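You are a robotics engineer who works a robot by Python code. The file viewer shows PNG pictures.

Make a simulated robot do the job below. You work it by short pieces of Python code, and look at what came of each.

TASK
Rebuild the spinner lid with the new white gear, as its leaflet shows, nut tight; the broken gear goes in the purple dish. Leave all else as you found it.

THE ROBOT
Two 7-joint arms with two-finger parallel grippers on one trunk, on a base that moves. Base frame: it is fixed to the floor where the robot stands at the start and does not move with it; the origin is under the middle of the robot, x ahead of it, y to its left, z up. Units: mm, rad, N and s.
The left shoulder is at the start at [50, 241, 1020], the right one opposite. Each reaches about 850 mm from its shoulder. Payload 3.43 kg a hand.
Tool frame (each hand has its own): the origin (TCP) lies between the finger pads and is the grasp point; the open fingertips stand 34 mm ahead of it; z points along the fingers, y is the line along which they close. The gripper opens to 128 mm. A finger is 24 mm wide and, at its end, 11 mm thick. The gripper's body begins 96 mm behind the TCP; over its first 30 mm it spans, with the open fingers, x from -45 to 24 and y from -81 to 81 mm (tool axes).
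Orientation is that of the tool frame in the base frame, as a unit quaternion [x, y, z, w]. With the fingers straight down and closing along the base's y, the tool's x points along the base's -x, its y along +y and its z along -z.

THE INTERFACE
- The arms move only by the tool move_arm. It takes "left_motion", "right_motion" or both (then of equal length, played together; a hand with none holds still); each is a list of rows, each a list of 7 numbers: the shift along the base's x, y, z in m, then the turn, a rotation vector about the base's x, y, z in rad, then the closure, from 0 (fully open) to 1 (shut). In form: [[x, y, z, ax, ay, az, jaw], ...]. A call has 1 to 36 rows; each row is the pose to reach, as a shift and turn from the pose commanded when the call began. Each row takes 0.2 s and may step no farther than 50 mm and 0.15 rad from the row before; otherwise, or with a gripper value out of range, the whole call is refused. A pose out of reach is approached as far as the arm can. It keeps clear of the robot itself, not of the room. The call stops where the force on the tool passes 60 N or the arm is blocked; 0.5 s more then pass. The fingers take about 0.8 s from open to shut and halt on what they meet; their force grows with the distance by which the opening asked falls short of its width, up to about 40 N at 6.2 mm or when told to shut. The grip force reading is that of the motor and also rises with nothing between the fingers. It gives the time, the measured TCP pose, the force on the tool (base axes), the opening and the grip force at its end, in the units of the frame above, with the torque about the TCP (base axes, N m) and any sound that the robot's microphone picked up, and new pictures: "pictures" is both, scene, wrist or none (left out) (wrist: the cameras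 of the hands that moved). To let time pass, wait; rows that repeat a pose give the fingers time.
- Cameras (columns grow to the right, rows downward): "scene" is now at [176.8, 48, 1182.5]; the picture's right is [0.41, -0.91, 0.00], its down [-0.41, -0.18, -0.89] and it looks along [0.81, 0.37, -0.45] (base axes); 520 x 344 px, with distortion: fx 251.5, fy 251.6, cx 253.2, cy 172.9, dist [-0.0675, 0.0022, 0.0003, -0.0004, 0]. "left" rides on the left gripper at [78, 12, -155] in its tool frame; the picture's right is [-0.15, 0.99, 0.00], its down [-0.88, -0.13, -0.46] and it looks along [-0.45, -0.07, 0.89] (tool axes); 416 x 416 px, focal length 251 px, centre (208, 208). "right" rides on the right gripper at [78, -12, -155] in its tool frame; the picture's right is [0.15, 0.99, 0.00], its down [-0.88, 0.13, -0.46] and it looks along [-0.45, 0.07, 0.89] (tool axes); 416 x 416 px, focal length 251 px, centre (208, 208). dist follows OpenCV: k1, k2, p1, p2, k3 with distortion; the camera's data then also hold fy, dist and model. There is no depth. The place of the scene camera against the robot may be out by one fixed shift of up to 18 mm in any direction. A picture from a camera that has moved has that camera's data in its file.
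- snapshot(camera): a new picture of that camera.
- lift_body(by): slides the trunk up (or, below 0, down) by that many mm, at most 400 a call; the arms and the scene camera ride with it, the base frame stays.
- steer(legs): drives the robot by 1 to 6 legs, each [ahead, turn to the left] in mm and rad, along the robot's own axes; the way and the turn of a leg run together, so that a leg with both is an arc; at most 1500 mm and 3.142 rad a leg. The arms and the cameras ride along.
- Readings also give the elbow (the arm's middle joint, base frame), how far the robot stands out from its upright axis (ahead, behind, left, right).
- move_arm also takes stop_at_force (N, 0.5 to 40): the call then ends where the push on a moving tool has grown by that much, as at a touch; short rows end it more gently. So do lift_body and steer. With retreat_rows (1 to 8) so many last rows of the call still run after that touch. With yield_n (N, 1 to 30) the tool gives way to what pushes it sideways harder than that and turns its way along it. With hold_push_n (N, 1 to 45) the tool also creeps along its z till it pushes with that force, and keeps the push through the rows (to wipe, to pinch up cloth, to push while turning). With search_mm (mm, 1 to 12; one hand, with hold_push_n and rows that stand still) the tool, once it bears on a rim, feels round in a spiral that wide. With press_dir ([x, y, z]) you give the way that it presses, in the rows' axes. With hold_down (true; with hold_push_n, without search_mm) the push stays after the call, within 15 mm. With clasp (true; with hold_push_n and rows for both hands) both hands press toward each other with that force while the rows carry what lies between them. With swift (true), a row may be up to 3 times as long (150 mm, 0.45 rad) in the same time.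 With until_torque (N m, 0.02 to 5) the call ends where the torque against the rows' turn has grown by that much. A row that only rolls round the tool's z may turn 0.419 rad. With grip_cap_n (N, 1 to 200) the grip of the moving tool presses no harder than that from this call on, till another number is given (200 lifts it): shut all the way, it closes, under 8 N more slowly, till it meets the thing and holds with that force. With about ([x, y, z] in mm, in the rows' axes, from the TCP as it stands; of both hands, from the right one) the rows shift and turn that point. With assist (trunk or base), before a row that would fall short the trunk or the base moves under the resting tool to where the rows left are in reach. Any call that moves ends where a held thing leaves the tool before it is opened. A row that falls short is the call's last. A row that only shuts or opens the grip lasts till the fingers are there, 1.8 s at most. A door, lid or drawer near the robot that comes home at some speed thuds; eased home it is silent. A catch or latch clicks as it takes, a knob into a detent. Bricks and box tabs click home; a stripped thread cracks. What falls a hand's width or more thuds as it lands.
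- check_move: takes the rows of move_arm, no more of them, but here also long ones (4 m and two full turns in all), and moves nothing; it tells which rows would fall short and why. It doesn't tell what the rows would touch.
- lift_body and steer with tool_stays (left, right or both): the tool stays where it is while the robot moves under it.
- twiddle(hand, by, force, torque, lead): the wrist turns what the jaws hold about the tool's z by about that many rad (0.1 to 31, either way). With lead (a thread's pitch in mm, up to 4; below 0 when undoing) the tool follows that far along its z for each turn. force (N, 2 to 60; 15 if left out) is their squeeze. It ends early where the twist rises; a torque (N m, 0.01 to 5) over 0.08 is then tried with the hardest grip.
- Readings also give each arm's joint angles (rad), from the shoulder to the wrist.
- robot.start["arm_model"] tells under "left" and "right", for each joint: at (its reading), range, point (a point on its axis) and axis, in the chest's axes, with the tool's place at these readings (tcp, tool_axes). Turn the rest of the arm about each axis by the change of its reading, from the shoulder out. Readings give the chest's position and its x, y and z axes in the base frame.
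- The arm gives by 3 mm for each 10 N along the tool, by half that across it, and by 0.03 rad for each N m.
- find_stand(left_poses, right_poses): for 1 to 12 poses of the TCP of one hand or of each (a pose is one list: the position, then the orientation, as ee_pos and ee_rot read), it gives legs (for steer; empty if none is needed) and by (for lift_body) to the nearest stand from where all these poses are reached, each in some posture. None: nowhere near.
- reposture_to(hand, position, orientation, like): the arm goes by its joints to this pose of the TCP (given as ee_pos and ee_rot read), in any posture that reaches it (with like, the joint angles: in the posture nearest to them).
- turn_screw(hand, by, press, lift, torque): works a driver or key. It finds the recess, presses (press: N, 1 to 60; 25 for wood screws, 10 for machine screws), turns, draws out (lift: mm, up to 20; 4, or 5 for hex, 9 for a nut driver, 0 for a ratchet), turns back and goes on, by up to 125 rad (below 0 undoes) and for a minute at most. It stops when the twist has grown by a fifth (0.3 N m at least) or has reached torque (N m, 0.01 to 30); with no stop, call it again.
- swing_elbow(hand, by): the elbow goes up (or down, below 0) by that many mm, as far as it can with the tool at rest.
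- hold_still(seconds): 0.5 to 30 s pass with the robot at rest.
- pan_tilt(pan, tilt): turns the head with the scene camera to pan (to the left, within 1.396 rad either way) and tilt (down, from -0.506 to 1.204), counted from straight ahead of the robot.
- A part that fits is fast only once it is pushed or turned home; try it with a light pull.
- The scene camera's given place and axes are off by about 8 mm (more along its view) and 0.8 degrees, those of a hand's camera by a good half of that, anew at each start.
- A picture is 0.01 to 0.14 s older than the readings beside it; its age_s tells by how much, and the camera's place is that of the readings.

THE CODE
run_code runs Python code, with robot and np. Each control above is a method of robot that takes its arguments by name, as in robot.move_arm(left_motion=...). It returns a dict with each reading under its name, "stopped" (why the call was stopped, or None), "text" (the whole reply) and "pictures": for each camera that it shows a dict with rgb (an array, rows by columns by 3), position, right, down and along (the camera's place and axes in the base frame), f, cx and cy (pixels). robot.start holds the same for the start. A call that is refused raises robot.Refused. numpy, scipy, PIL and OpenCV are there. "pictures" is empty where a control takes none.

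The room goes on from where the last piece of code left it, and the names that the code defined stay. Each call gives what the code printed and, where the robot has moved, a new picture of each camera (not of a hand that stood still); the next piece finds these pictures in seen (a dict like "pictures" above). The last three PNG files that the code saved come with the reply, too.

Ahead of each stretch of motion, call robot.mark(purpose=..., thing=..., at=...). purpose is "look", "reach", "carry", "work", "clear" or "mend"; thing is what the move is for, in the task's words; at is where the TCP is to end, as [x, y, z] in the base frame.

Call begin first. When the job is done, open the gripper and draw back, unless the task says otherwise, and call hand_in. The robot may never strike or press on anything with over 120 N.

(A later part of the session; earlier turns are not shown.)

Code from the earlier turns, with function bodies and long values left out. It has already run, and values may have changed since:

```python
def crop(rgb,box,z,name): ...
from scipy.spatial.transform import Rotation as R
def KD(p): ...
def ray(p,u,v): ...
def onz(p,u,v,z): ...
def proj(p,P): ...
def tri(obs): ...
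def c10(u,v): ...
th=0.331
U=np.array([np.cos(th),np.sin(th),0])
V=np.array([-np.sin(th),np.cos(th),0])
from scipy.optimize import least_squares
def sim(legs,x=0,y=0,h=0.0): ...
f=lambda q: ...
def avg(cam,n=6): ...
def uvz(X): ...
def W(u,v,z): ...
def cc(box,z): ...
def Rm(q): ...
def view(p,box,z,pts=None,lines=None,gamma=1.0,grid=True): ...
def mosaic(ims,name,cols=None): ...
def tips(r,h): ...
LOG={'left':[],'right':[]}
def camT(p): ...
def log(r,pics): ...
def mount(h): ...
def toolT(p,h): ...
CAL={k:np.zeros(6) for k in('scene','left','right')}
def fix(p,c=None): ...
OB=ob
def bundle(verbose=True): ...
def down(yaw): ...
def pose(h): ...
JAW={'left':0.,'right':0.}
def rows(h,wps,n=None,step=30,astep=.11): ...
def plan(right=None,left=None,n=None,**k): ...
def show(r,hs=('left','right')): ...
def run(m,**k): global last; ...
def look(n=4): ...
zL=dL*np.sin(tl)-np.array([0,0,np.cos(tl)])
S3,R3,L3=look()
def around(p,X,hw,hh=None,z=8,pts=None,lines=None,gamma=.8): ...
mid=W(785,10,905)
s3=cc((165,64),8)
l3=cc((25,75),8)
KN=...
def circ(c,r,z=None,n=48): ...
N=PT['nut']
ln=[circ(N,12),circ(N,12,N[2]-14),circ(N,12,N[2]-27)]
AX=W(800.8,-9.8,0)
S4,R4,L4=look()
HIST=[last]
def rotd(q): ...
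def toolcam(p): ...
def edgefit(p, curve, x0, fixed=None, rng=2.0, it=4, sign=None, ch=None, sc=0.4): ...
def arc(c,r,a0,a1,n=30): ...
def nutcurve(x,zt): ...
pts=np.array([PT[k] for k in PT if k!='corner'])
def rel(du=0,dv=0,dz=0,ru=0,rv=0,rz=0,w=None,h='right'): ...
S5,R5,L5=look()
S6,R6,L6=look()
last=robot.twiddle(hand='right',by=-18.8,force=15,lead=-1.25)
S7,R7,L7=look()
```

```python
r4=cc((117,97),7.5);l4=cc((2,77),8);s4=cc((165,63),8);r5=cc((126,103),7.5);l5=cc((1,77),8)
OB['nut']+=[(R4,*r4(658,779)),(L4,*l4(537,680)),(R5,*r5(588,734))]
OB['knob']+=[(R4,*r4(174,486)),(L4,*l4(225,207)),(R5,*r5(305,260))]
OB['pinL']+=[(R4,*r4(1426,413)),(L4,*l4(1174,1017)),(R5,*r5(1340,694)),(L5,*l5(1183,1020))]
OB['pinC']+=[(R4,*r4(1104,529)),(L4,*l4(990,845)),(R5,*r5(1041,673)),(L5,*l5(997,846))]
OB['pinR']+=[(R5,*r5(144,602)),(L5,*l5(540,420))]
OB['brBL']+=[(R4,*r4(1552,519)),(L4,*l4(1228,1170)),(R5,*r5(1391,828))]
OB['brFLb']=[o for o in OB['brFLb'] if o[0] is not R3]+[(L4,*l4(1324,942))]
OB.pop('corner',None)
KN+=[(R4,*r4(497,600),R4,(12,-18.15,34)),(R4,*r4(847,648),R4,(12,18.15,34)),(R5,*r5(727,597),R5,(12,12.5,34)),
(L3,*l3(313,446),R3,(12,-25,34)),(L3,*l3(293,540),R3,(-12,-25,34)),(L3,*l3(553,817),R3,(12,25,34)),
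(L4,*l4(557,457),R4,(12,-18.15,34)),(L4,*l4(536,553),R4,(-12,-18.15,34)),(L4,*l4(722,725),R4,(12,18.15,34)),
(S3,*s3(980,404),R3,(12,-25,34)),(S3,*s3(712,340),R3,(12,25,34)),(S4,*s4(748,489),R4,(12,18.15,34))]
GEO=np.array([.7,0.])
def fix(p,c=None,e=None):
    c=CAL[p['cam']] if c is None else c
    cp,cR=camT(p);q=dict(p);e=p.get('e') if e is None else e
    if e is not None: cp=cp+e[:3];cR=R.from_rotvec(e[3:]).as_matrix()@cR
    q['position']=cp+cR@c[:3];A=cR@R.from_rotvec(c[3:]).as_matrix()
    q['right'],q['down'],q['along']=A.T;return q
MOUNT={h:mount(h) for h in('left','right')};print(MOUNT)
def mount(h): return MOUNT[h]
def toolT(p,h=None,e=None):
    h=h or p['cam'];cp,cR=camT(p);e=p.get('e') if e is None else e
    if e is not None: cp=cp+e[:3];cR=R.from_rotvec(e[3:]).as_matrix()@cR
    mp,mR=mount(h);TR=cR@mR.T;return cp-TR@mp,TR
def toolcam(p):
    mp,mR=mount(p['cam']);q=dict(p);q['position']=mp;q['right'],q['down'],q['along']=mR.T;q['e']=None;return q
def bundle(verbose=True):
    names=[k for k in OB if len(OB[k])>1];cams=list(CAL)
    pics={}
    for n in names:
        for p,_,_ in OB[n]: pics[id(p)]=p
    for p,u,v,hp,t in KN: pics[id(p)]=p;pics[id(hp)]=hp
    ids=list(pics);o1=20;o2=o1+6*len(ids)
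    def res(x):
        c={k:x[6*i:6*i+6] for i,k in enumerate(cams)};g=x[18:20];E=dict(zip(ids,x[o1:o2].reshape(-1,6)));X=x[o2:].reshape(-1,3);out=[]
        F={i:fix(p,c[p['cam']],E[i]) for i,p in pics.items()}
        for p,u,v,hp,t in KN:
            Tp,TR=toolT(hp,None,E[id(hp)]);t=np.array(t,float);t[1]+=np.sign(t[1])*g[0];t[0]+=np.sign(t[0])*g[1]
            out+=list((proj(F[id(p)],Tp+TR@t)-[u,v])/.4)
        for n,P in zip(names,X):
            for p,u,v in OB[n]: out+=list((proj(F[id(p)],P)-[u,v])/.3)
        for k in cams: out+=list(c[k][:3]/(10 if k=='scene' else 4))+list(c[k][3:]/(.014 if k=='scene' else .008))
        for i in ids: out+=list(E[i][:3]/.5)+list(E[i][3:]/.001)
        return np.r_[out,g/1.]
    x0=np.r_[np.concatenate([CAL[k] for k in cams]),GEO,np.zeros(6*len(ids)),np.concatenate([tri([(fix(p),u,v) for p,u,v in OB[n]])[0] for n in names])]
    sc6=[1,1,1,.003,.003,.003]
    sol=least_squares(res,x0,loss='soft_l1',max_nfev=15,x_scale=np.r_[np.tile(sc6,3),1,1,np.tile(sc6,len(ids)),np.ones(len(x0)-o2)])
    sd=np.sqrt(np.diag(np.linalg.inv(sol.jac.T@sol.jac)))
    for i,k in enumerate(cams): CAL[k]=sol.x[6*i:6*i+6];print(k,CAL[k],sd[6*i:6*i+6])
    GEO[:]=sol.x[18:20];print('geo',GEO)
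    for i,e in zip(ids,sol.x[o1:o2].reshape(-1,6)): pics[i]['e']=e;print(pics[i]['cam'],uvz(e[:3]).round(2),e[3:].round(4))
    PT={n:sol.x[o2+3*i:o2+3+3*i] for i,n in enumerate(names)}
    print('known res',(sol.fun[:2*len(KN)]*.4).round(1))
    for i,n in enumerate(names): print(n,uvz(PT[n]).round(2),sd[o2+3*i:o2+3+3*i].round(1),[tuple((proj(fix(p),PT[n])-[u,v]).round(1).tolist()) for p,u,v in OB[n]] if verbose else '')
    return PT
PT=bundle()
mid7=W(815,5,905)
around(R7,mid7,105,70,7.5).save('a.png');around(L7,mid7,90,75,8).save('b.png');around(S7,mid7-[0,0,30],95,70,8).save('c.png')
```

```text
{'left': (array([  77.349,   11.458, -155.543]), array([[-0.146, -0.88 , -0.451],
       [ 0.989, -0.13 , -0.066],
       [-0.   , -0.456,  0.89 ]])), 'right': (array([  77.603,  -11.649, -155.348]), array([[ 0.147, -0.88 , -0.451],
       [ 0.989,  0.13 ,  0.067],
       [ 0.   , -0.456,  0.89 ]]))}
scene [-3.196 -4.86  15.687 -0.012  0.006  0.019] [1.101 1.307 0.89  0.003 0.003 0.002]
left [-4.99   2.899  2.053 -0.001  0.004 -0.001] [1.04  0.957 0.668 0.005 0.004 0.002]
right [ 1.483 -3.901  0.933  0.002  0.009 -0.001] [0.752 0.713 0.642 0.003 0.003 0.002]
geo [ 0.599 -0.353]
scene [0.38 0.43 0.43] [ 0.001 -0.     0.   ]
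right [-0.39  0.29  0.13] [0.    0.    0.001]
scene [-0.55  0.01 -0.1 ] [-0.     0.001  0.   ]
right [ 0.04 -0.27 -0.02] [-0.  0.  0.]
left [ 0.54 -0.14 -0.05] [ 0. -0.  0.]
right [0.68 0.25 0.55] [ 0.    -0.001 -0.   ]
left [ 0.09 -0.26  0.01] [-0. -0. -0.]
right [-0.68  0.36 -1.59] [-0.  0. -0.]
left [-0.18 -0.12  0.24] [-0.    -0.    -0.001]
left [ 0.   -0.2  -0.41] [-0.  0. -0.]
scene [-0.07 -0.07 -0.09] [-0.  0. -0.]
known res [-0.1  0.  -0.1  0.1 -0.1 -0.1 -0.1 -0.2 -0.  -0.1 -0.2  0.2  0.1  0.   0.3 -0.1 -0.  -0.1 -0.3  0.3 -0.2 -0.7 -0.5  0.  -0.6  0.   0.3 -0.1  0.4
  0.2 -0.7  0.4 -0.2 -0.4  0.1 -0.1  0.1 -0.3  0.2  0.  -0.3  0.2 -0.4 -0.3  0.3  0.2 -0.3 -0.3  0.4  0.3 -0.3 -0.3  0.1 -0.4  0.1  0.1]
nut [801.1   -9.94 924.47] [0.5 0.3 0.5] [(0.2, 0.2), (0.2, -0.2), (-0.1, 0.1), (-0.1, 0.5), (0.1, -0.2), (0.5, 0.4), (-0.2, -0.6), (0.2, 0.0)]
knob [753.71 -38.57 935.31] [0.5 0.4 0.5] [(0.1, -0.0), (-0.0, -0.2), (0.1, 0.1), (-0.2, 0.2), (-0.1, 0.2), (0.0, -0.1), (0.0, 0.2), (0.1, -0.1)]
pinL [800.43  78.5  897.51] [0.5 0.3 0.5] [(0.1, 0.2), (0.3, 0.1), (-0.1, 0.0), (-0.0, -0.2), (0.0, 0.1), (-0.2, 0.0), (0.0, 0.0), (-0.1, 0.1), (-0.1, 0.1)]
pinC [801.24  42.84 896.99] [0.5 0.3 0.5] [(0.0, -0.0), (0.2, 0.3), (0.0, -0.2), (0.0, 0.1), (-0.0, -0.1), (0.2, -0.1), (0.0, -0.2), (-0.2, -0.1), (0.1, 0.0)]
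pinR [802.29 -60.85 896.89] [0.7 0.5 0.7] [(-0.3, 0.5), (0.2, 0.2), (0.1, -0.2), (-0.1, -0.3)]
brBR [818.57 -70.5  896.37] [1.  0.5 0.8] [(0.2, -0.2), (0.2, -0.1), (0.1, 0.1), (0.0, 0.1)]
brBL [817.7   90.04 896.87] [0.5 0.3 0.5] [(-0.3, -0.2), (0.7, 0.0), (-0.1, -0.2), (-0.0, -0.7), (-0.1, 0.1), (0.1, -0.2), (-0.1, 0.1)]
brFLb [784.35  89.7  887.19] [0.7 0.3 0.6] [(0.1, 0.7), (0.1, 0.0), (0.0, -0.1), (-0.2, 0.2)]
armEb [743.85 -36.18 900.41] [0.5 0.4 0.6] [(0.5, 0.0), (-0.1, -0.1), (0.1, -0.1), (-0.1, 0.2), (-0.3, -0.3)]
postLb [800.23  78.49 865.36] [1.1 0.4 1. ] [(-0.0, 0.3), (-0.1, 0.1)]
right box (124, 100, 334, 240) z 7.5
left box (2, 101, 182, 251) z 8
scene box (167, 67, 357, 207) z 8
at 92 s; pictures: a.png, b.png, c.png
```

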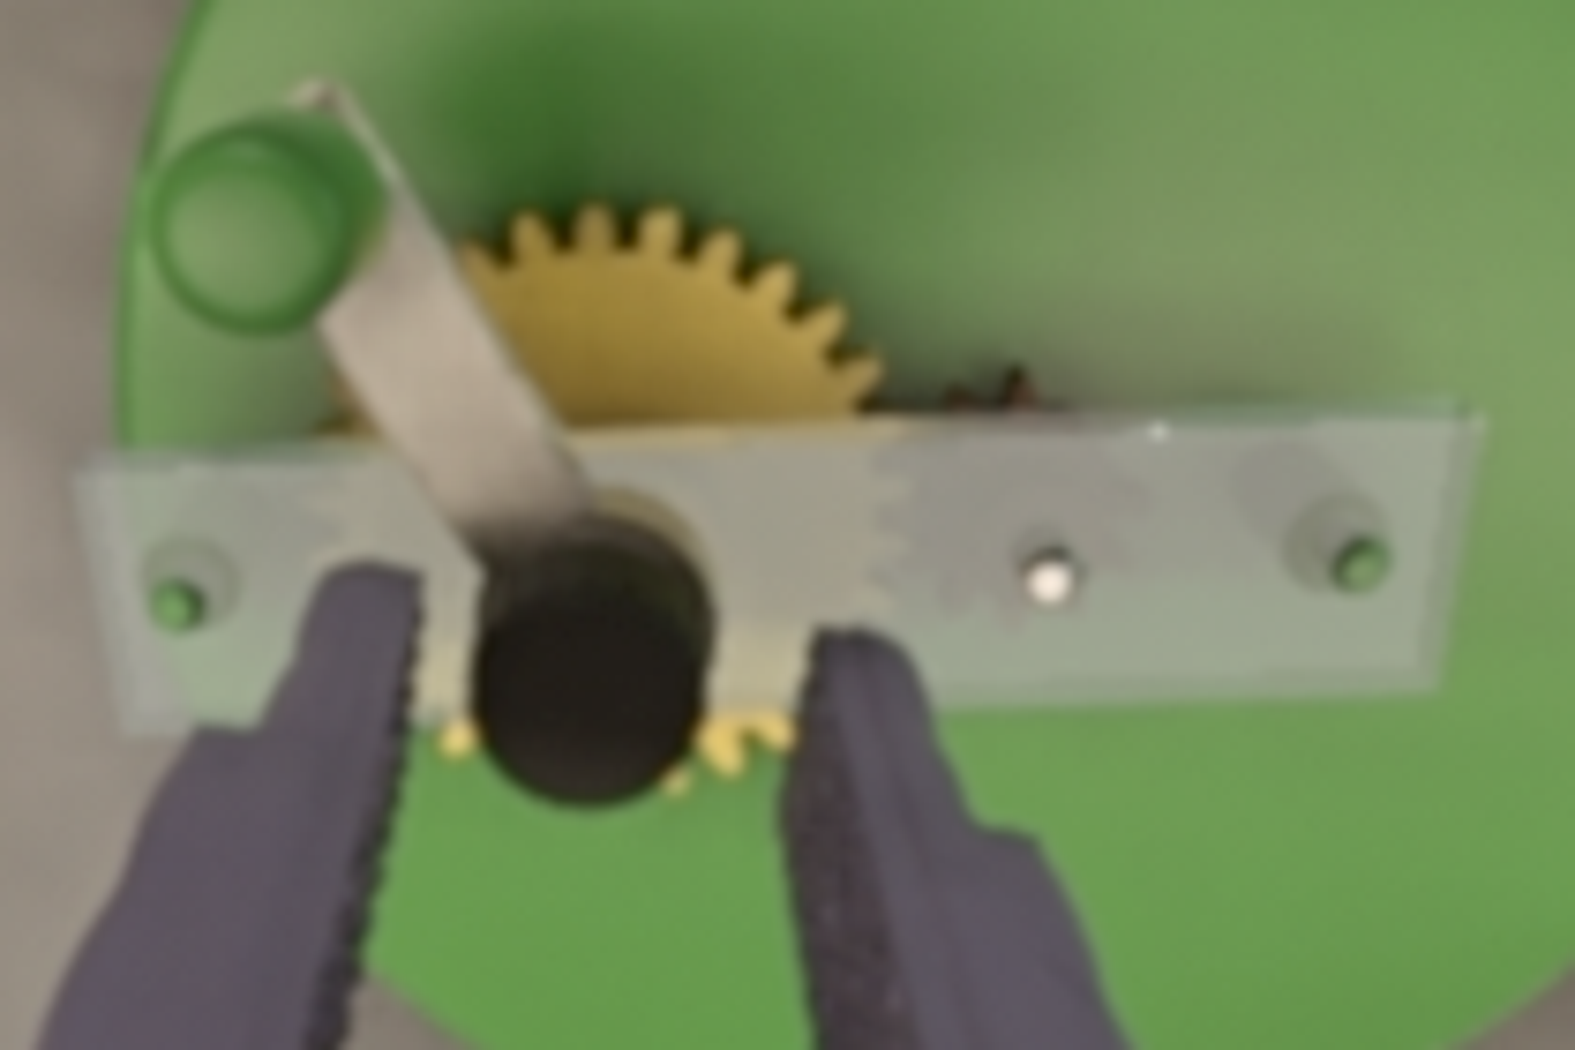

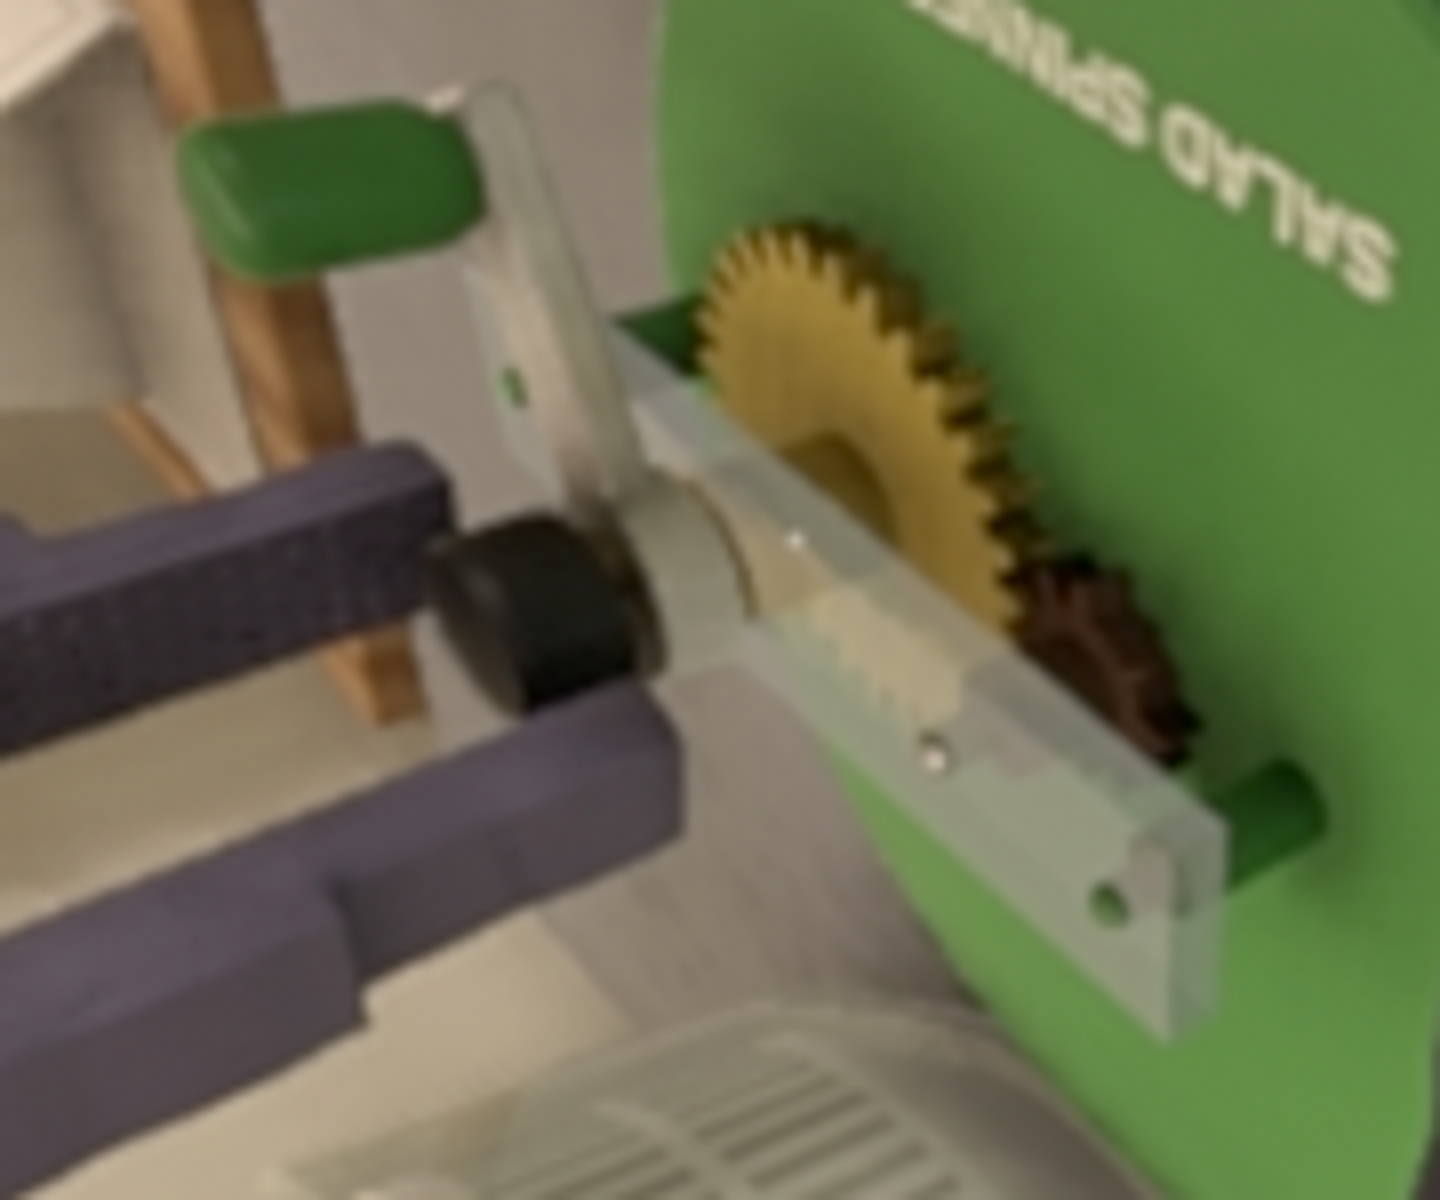

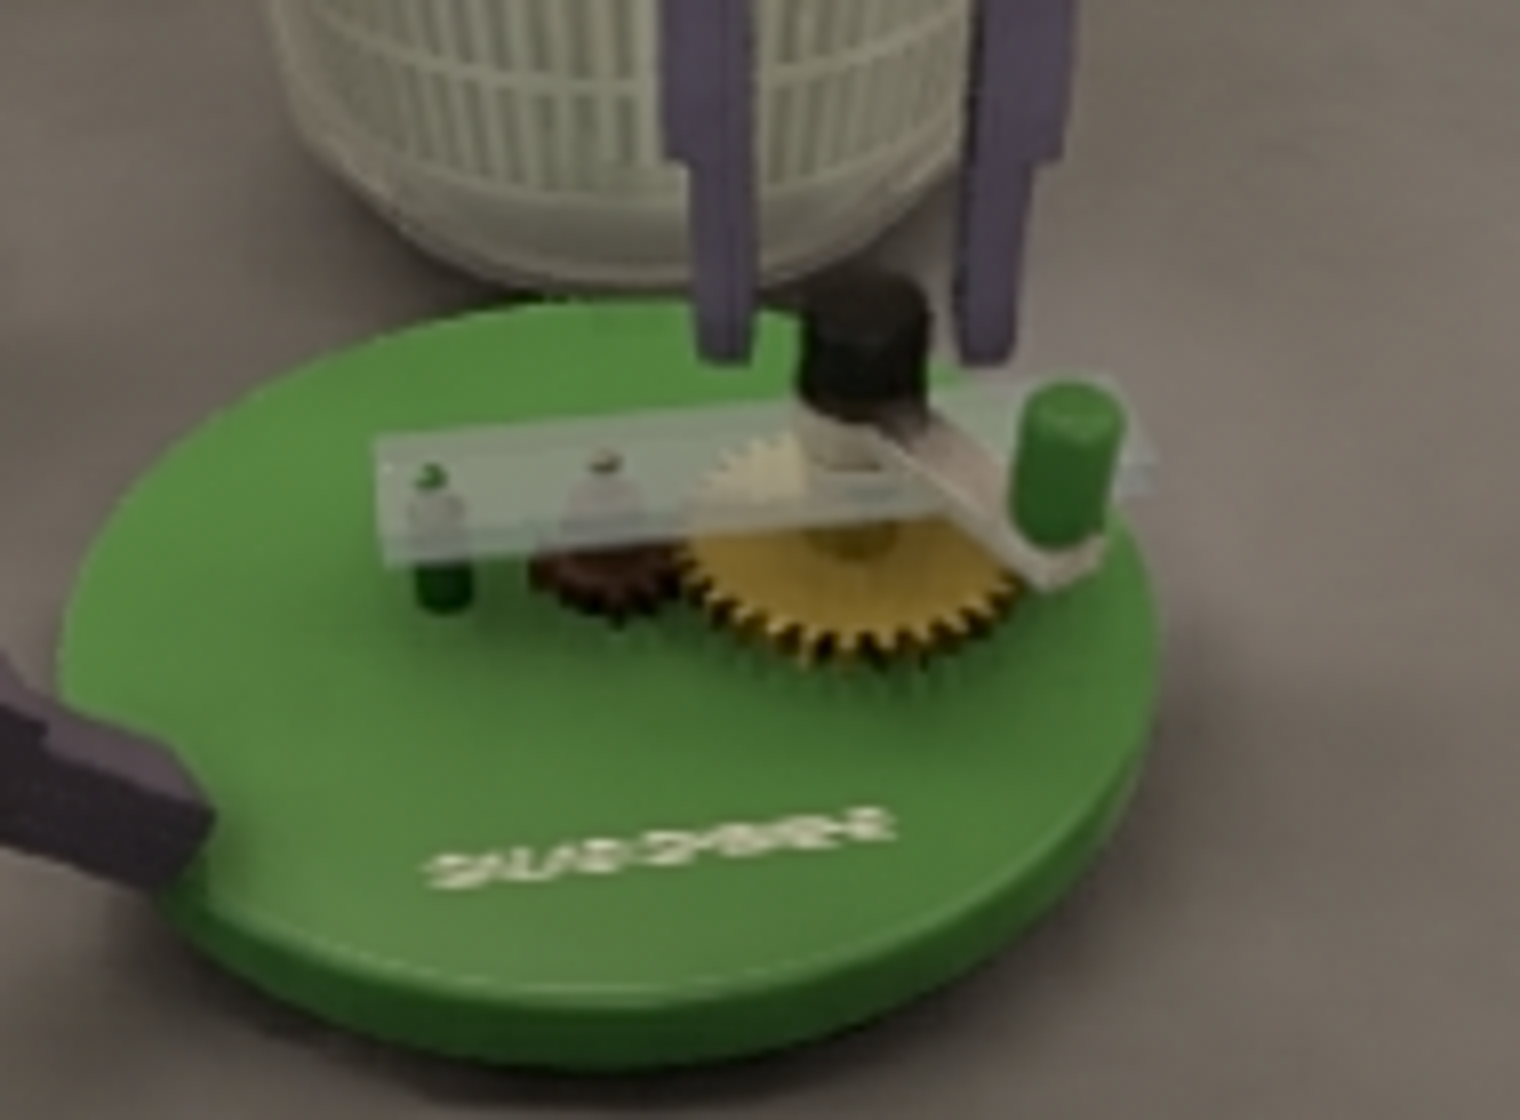

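```python
MOD=dict(pinC=np.array([0,0,897.]),pinL=np.array([0,35.7,897.3]),pinR=np.array([0,-103.6,897.1]))
LID0=np.array([801.0,42.75,.012])
def lidpt(x,q):
    # x: u,v,yaw[,dz,ru,rv]
    x=np.r_[x,np.zeros(6-len(x))];q=np.array(q,float)
    y=R.from_rotvec([x[4],x[5],0]).apply(R.from_rotvec([0,0,x[2]]).apply(q-[0,0,897]))+[x[0],x[1],897+x[3]]
    return y@np.array([U,V,[0,0,1]])
def fitlid(obs,x0):
    f=lambda x:np.concatenate([proj(fix(p),lidpt(x,MOD[n]))-[u,v] for n,p,u,v in obs])
    so=least_squares(f,x0);print('lid',so.x,'res',so.fun.round(1));return so.x
r7=cc((124,100),7.5);l7=cc((2,101),8);s7=cc((167,67),8)
o7=[('pinL',R7,*r7(1364,565)),('pinC',R7,*r7(1049,584)),('pinR',R7,*r7(173,607)),('pinL',L7,*l7(1106,905)),('pinC',L7,*l7(931,756)),('pinR',L7,*l7(507,387)),('pinL',S7,*s7(429,471)),('pinC',S7,*s7(604,456))]
x6=fitlid(o7,[825,35,.05,0,0,0]);LID=fitlid(o7,[825,35,.05])
X,e=tri([(fix(R7),*r7(587,700)),(fix(L7),*l7(475,630)),(fix(S7),*s7(866,300))]);print(uvz(X),e,uvz(lidpt(x6,[0,-52.5,928.5])))
X,e=tri([(fix(R7),*r7(246,237)),(fix(L7),*l7(210,205)),(fix(S7),*s7(1078,408))]);print('knob',uvz(X),e)
print(LOG['right'][-1],LOG['left'][-1])
```

```text
lid [822.121  36.626   0.09   -0.258   0.143  -1.575] res [-0.8  0.4  0.2 -0.6  0.8 -0.3 -0.5  0.8 -0.6  0.4 -0.2  0.5  0.3  1.3  0.2  0.9]
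lid [821.773  36.658   0.092] res [-0.5  0.5  0.3 -0.9  0.7 -0.1 -0.9  1.  -0.8  0.3 -0.6  0.6  0.2  1.   0.2  0.9]
[826.533 -16.305 928.152] [0.208652203019996, 1.4336223628632219, 1.5585464073776043] [795.517 -18.515 896.337]
knob [780.421 -48.463 933.545] [0.3229165482983638, 0.6241887599151384, 0.7692995878143624]
[  78.958  -11.689 -155.644   -0.391   -0.336    1.392] [  76.86    12.116 -154.891   -0.351   -0.406    1.68 ]
at 92 s; pictures: none, as the robot has not moved
```

```python
def pose(h):
    p=robot.snapshot(camera=h)['pictures'][h];Tp,TR=toolT(p,h)
    return (Tp+np.array(last[h+'_ee_pos']))/2,TR
def ease(n):
    x=np.arange(1,n+1)/n;return .7*x+.3*(3*x**2-2*x**3)
def rollrows(a,d=np.zeros(3),Rc=np.eye(3),jaw=None,dz=0,h='right'):
    n=int(np.ceil(abs(a)*1.15/.41));jaw=JAW[h] if jaw is None else jaw
    return [[*((d+[0,0,dz*x])/1000),*(R.from_rotvec([0,0,a*x])*R.from_matrix(Rc)).as_rotvec(),jaw] for x in ease(n)]
def yawof(TR): return (np.arctan2(-TR[1,0],-TR[0,0])-th)
pr,Rr=pose('right');pl,Rl=pose('left');y0=yawof(Rr);print(uvz(pr),y0)
Rc=down(y0)@Rr.T;d=W(826.6,-15.9,948.5)-pr;j=1-37/128
rr=[[*(d/1000),*R.from_matrix(Rc).as_rotvec(),j]]+rollrows(-4.8-y0,d,Rc,j)
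tipL=W(756,108,881);dl=tipL-34*zL-pl
ll=[[0,0,.008,0,0,0,1],[0,0,.014,0,0,0,1]]+[[dl[0]*x/1000,dl[1]*x/1000,.015,0,0,0,1] for x in ease(len(rr)-2)]
m={'right_motion':rr,'left_motion':ll};print(len(rr),robot.check_move(**m)['text'])
```

```text
[829.478 -14.066 955.048] -0.10126975422660761
15 right hand would fall short: row 11, 12, 13, 14, 15 (row 11: joint 7 at its end (1 is at the shoulder); short by 0.0 mm and 1.85 rad; another posture of the arm reaches the last pose; with assist the robot looks for a place from which the rows are in reach)
at 92 s; pictures: scene
```

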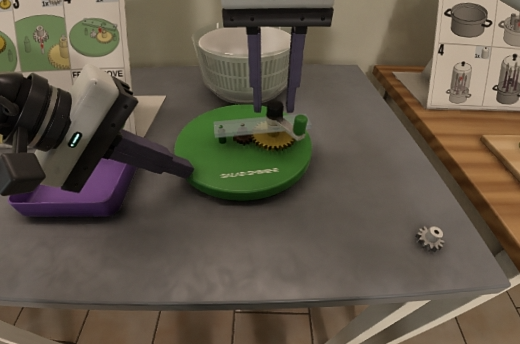

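```python
def rollrows(a,d=np.zeros(3),Rc=np.eye(3),jaw=None,dz=0,h='right'):
    n=int(np.ceil(abs(a)*1.15/.41));jaw=JAW[h] if jaw is None else jaw;o=[]
    for x in ease(n):
        rv=(R.from_rotvec([0,0,a*x])*R.from_matrix(Rc)).as_rotvec()
        if rv[2]*a<0 and abs(a*x)>2: rv=rv*(1-2*np.pi/np.linalg.norm(rv))
        o.append([*((d+[0,0,dz*x])/1000),*rv,jaw])
    return o
rr=[[*(d/1000),*R.from_matrix(Rc).as_rotvec(),j]]+rollrows(-4.8-y0,d,Rc,j)
m={'right_motion':rr,'left_motion':ll};t=robot.check_move(**m)['text'];print(t)
if t.startswith('every'):
    robot.mark(purpose='mend',thing='nut (grip anew; the lid slid)',at=W(826.6,-15.9,948.5).tolist())
    run(m);HIST.append(last)
    S8,R8,L8=look()
    T8=toolcam(R8);zt=(pose('right')[0][2]-928.3)
    x,e=edgefit(T8,lambda x:nutcurve(x,zt)[:1],[0,0,12.7],rng=3);print(zt,x,e)
    pts=np.array([lidpt(LID,q) for q in MOD.values()]);N=lidpt(LID,[0,-52.5,928.3])
    mosaic([around(T8,[0,0,30],40,40,8,None,nutcurve(x,zt)),around(L8,N,40,40,8,pts,[circ(N,12.5)]),around(S8,N,40,40,8,pts,[circ(N,12.5)]),around(R8,N,128,128,2.5,pts,[circ(N,12.5)])],'a.png',2)
```

```text
every row is in reach
stopped: None {"left joints allow a turn about the tool's z of": [1.571, -5.061], "right joints allow a turn about the tool's z of": [0.524, -5.585]}
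left [746.  126.1 902.1] F [-0.5 -0.2 -0.2] M [ 0.01 -0.    0.02] w 0.0 g 27.7 [-0.653, 2.414, 0.686, 2.128, -0.958, 0.429, -1.731] elb [ 499.  477. 1204.]
right [827.5 -16.2 948.7] F [-0.8  0.4 -0.9] M [ 0.    0.01 -0.01] w 36.9 g 0.0 [2.089, 0.169, -1.918, 1.121, -1.011, 1.588, 2.531] elb [ 620. -234. 1167.]
right tcp [826.87 -16.11 948.93] tip [826.98 -16.25 914.93] rot [-0.006  0.     1.486]
left tcp [745.82 126.75 901.53] tip [756.76 107.75 875.55] rot [-0.684 -0.183  0.5  ]
20.512920276128625 [ 0.379 -0.06  12.215] 0.04828658128804449
right box (164, 155, 244, 235) z 8
left box (34, 143, 114, 223) z 8
scene box (235, 65, 315, 145) z 8
right box (76, 73, 332, 329) z 2.5
at 97 s; pictures: scene, right, left, a.png
```

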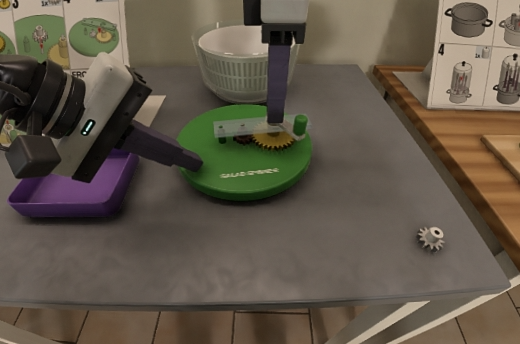

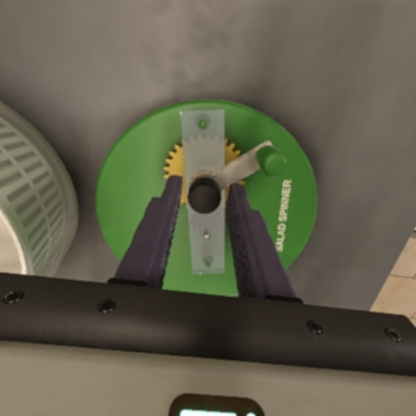

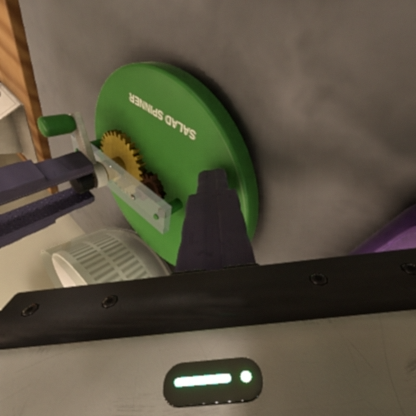

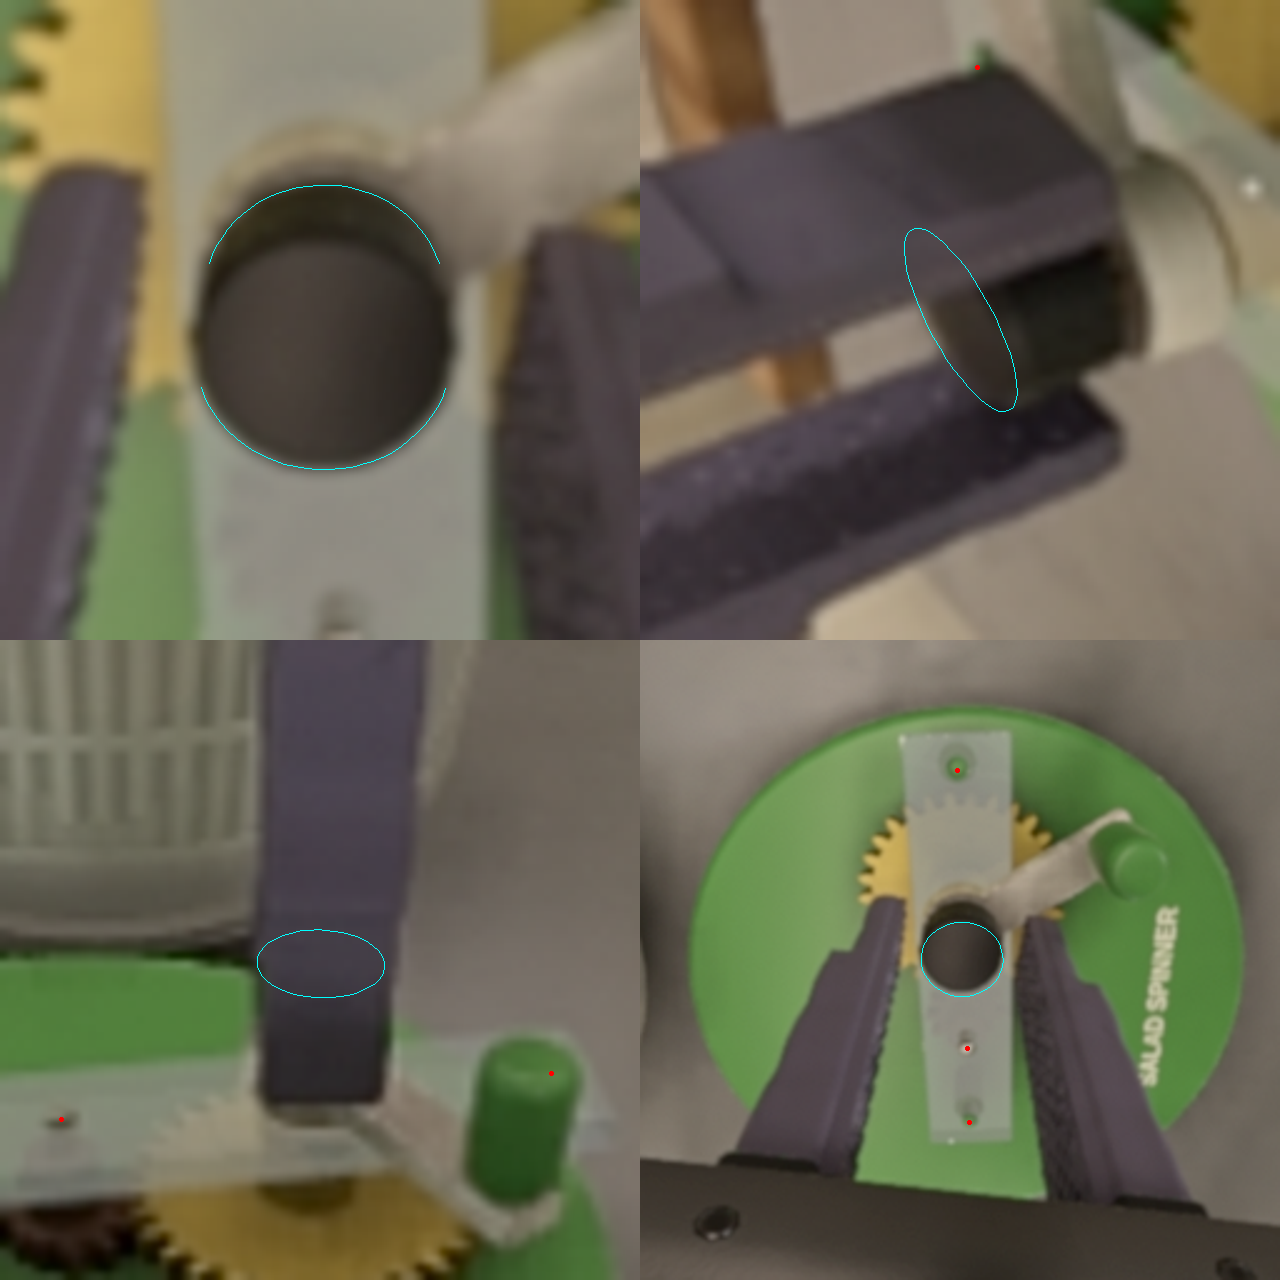

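```python
robot.mark(purpose='mend',thing='spinner lid (slide it back to its place)',at=W(803,-11.3,948.8).tolist())
run({'right_motion':[rel(w=0)]},grip_cap_n=25)
run({'right_motion':[rel(-24*x,-.35+5*x,0) for x in ease(5)]})
robot.mark(purpose='work',thing='spinner lid (hold it down)',at=W(746,126,897).tolist())
run({'left_motion':[[0,0,0,0,0,0,1]]*5},hold_push_n=24,press_dir=[0,0,-1],hold_down=True)
S9,R9,L9=look()
robot.mark(purpose='work',thing='nut',at=W(803,-11.3,950.5).tolist())
rr=rollrows(5.2,dz=1.8)
run({'right_motion':rr});HIST.append(last)
S10,R10,L10=look()
N=W(803,-11.3,915)
mosaic([around(p_,N,40,40,8) for p_ in(L9,L10,R9,R10)],'a.png',2)
```

```text
stopped: None {'left_mean force': [-0.08, -0.13, 0.13], 'right_mean force': [0.37, 0.23, -0.22], "right joints allow a turn about the tool's z of": [0.524, -5.585]}
left [746.  126.2 902.2] F [-0.3 -0.2 -1.3] M [0.   0.01 0.02] w 0.0 g 27.8 [-0.653, 2.414, 0.686, 2.128, -0.958, 0.429, -1.731] elb [ 499.  477. 1204.]
right [827.3 -16.3 948.8] F [-0.4 -0.5 -0.5] M [ 0.01 -0.04 -0.02] w 25.4 g 22.5 [2.091, 0.169, -1.918, 1.122, -1.011, 1.588, 2.532] elb [ 620. -234. 1167.]
stopped: None {"right joints allow a turn about the tool's z of": [0.698, -5.585]}
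left [745.9 126.1 902.2] F [-0.3  0.3  0.7] M [ 0.02 -0.02  0.  ] w 0.0 g 28.0 [-0.653, 2.414, 0.686, 2.128, -0.958, 0.429, -1.731] elb [ 499.  477. 1204.]
right [802.8 -12.8 948.9] F [ 0.5 -0.7  0.3] M [ 0.01 -0.   -0.04] w 25.4 g 21.9 [2.122, 0.208, -1.909, 1.251, -1.002, 1.56, 2.615] elb [ 616. -244. 1176.]
stopped: None {'left_mean force': [-4.42, 2.23, 14.6], 'left_still pressing with': 24, 'right_mean force': [2.27, 0.14, 0.36], "left joints allow a turn about the tool's z of": [1.571, -5.061]}
left [745.5 128.2 898.9] F [-5.2  6.  25.6] M [-0.17  0.09 -0.02] w 0.0 g 28.1 [-0.663, 2.409, 0.668, 2.138, -0.981, 0.391, -1.733] elb [ 502.  478. 1199.]
right [802.9 -13.2 948.8] F [ 3.6  0.3 -0.3] M [-0.03  0.04 -0.03] w 25.4 g 22.3 [2.119, 0.208, -1.911, 1.248, -1.002, 1.56, 2.613] elb [ 615. -247. 1173.]
right tcp [802.26 -11.84 948.16] tip [802.42 -11.96 914.16] rot [-0.006 -0.001  1.483]
left tcp [745.28 127.6  896.72] tip [756.61 108.14 871.25] rot [-0.706 -0.194  0.495]
stopped: None {'left_still pressing with': 24, "right joints allow a turn about the tool's z of": [5.934, -0.524]}
left [747.  125.5 897.1] F [-3.   3.2 22.6] M [-0.24 -0.    0.11] w 0.0 g 27.3 [-0.66, 2.414, 0.66, 2.14, -0.986, 0.374, -1.719] elb [ 504.  477. 1202.]
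right [801.9 -15.  950.8] F [ 0.6 -3.6  0.3] M [-0.12 -0.05 -0.17] w 25.4 g 22.1 [1.873, 0.239, -1.501, 1.237, -1.332, 1.806, -2.491] elb [ 641. -256. 1113.]
right tcp [801.79 -13.87 950.53] tip [801.61 -14.09 916.53] rot [-0.005  0.007  0.396]
left tcp [746.42 126.7  897.55] tip [757.99 107.21 872.2 ] rot [-0.711 -0.198  0.503]
left box (44, 123, 124, 203) z 8
left box (46, 121, 126, 201) z 8
right box (163, 154, 243, 234) z 8
right box (166, 155, 246, 235) z 8
at 103 s; pictures: scene, right, left, a.png
```

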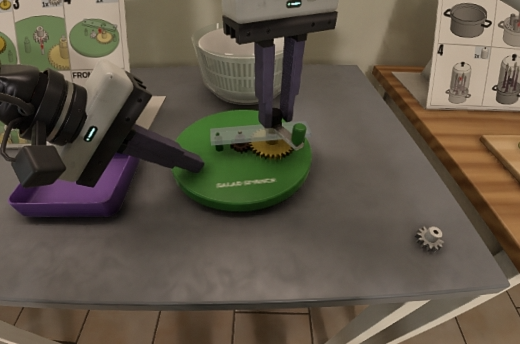

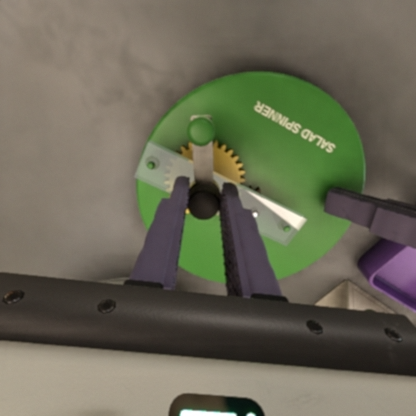

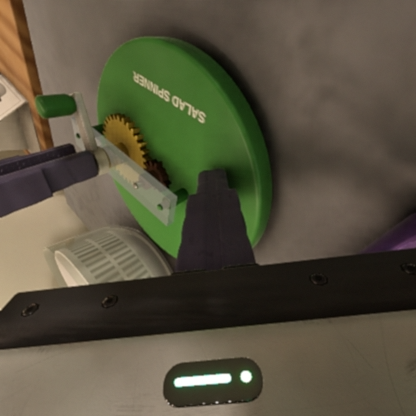

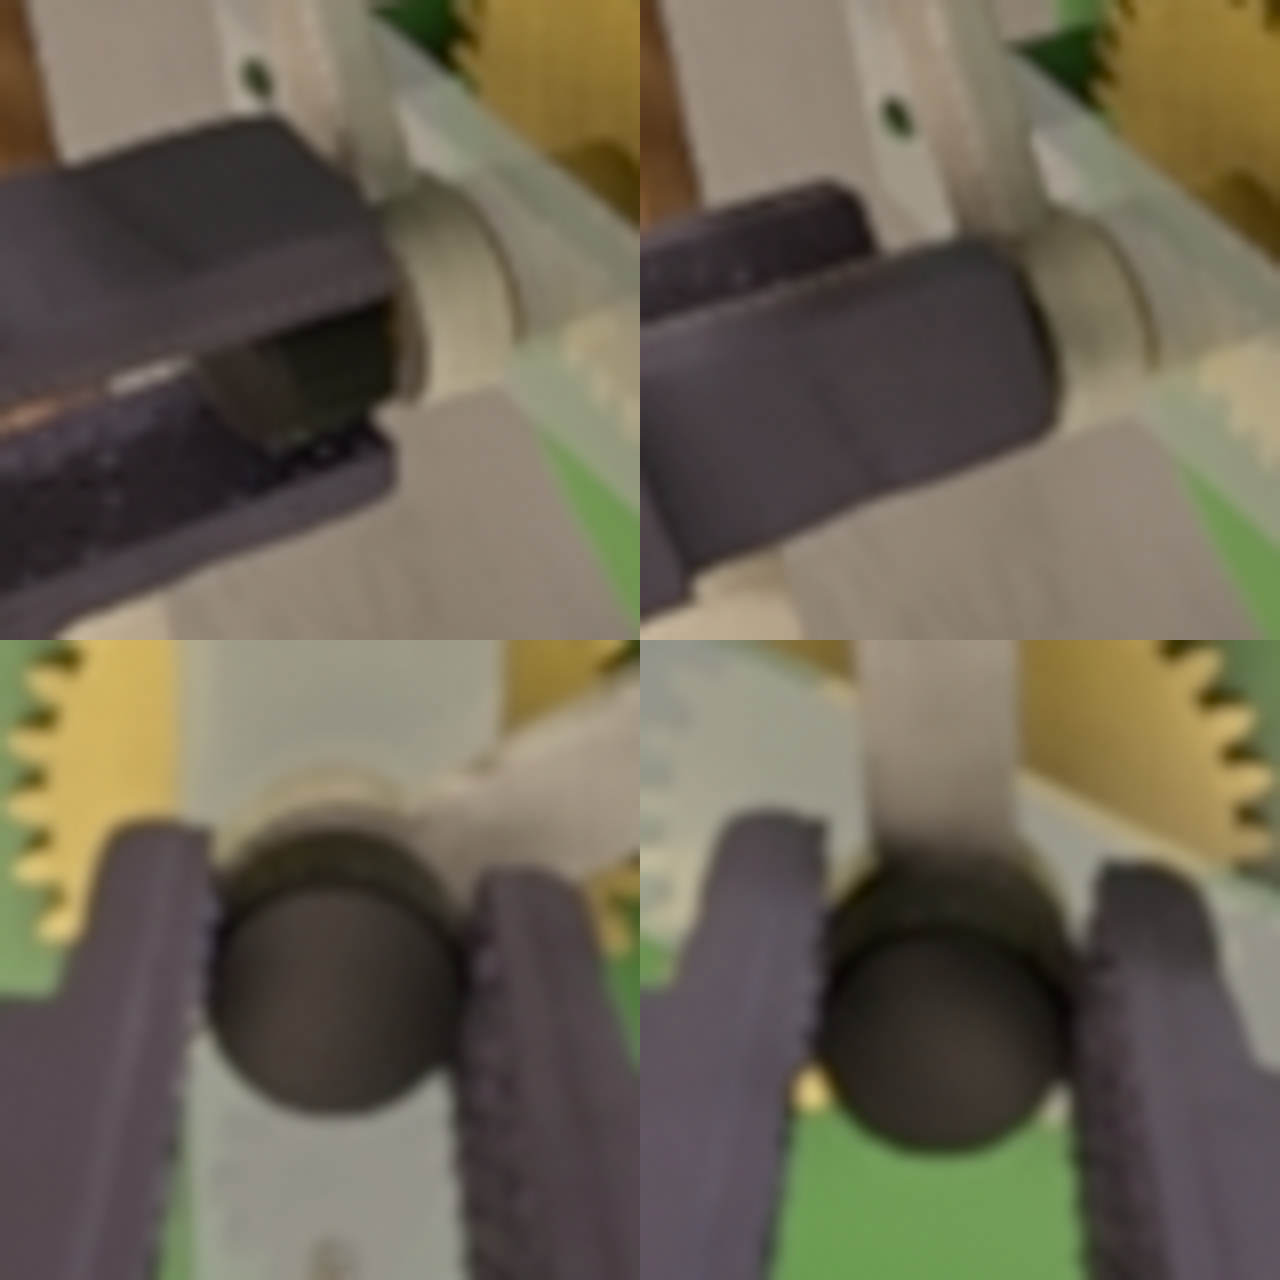

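```python
robot.mark(purpose='work',thing='nut',at=W(802,-14,953).tolist())
run({'right_motion':[rel(0,0,1.2),rel(0,0,2.4)]},stop_at_force=5)
S11,R11,L11=look()
mid=W(790,5,905)
around(R11,mid,105,80,7).save('a.png');around(L11,mid,90,75,8).save('b.png')
```

```text
stopped: None {'left_still pressing with': 24, "right joints allow a turn about the tool's z of": [5.934, -0.524]}
left [747.1 125.5 897.1] F [-3.7  2.8 24.7] M [-0.26  0.02  0.14] w 0.0 g 28.1 [-0.66, 2.414, 0.66, 2.14, -0.986, 0.374, -1.719] elb [ 504.  477. 1199.]
right [802.2 -15.  950.8] F [ 0.6 -4.8 -3.3] M [-0.1  -0.03 -0.09] w 25.0 g 20.6 [1.873, 0.237, -1.501, 1.234, -1.332, 1.808, -2.494] elb [ 639. -256. 1113.]
right tcp [802.03 -13.78 950.52] tip [801.81 -14.04 916.52] rot [-0.006  0.008  0.398]
left tcp [746.49 126.67 897.5 ] tip [758.06 107.19 872.15] rot [-0.711 -0.198  0.504]
right box (126, 107, 336, 267) z 7
left box (14, 81, 194, 231) z 8
at 104 s; pictures: scene, a.png, b.png
```

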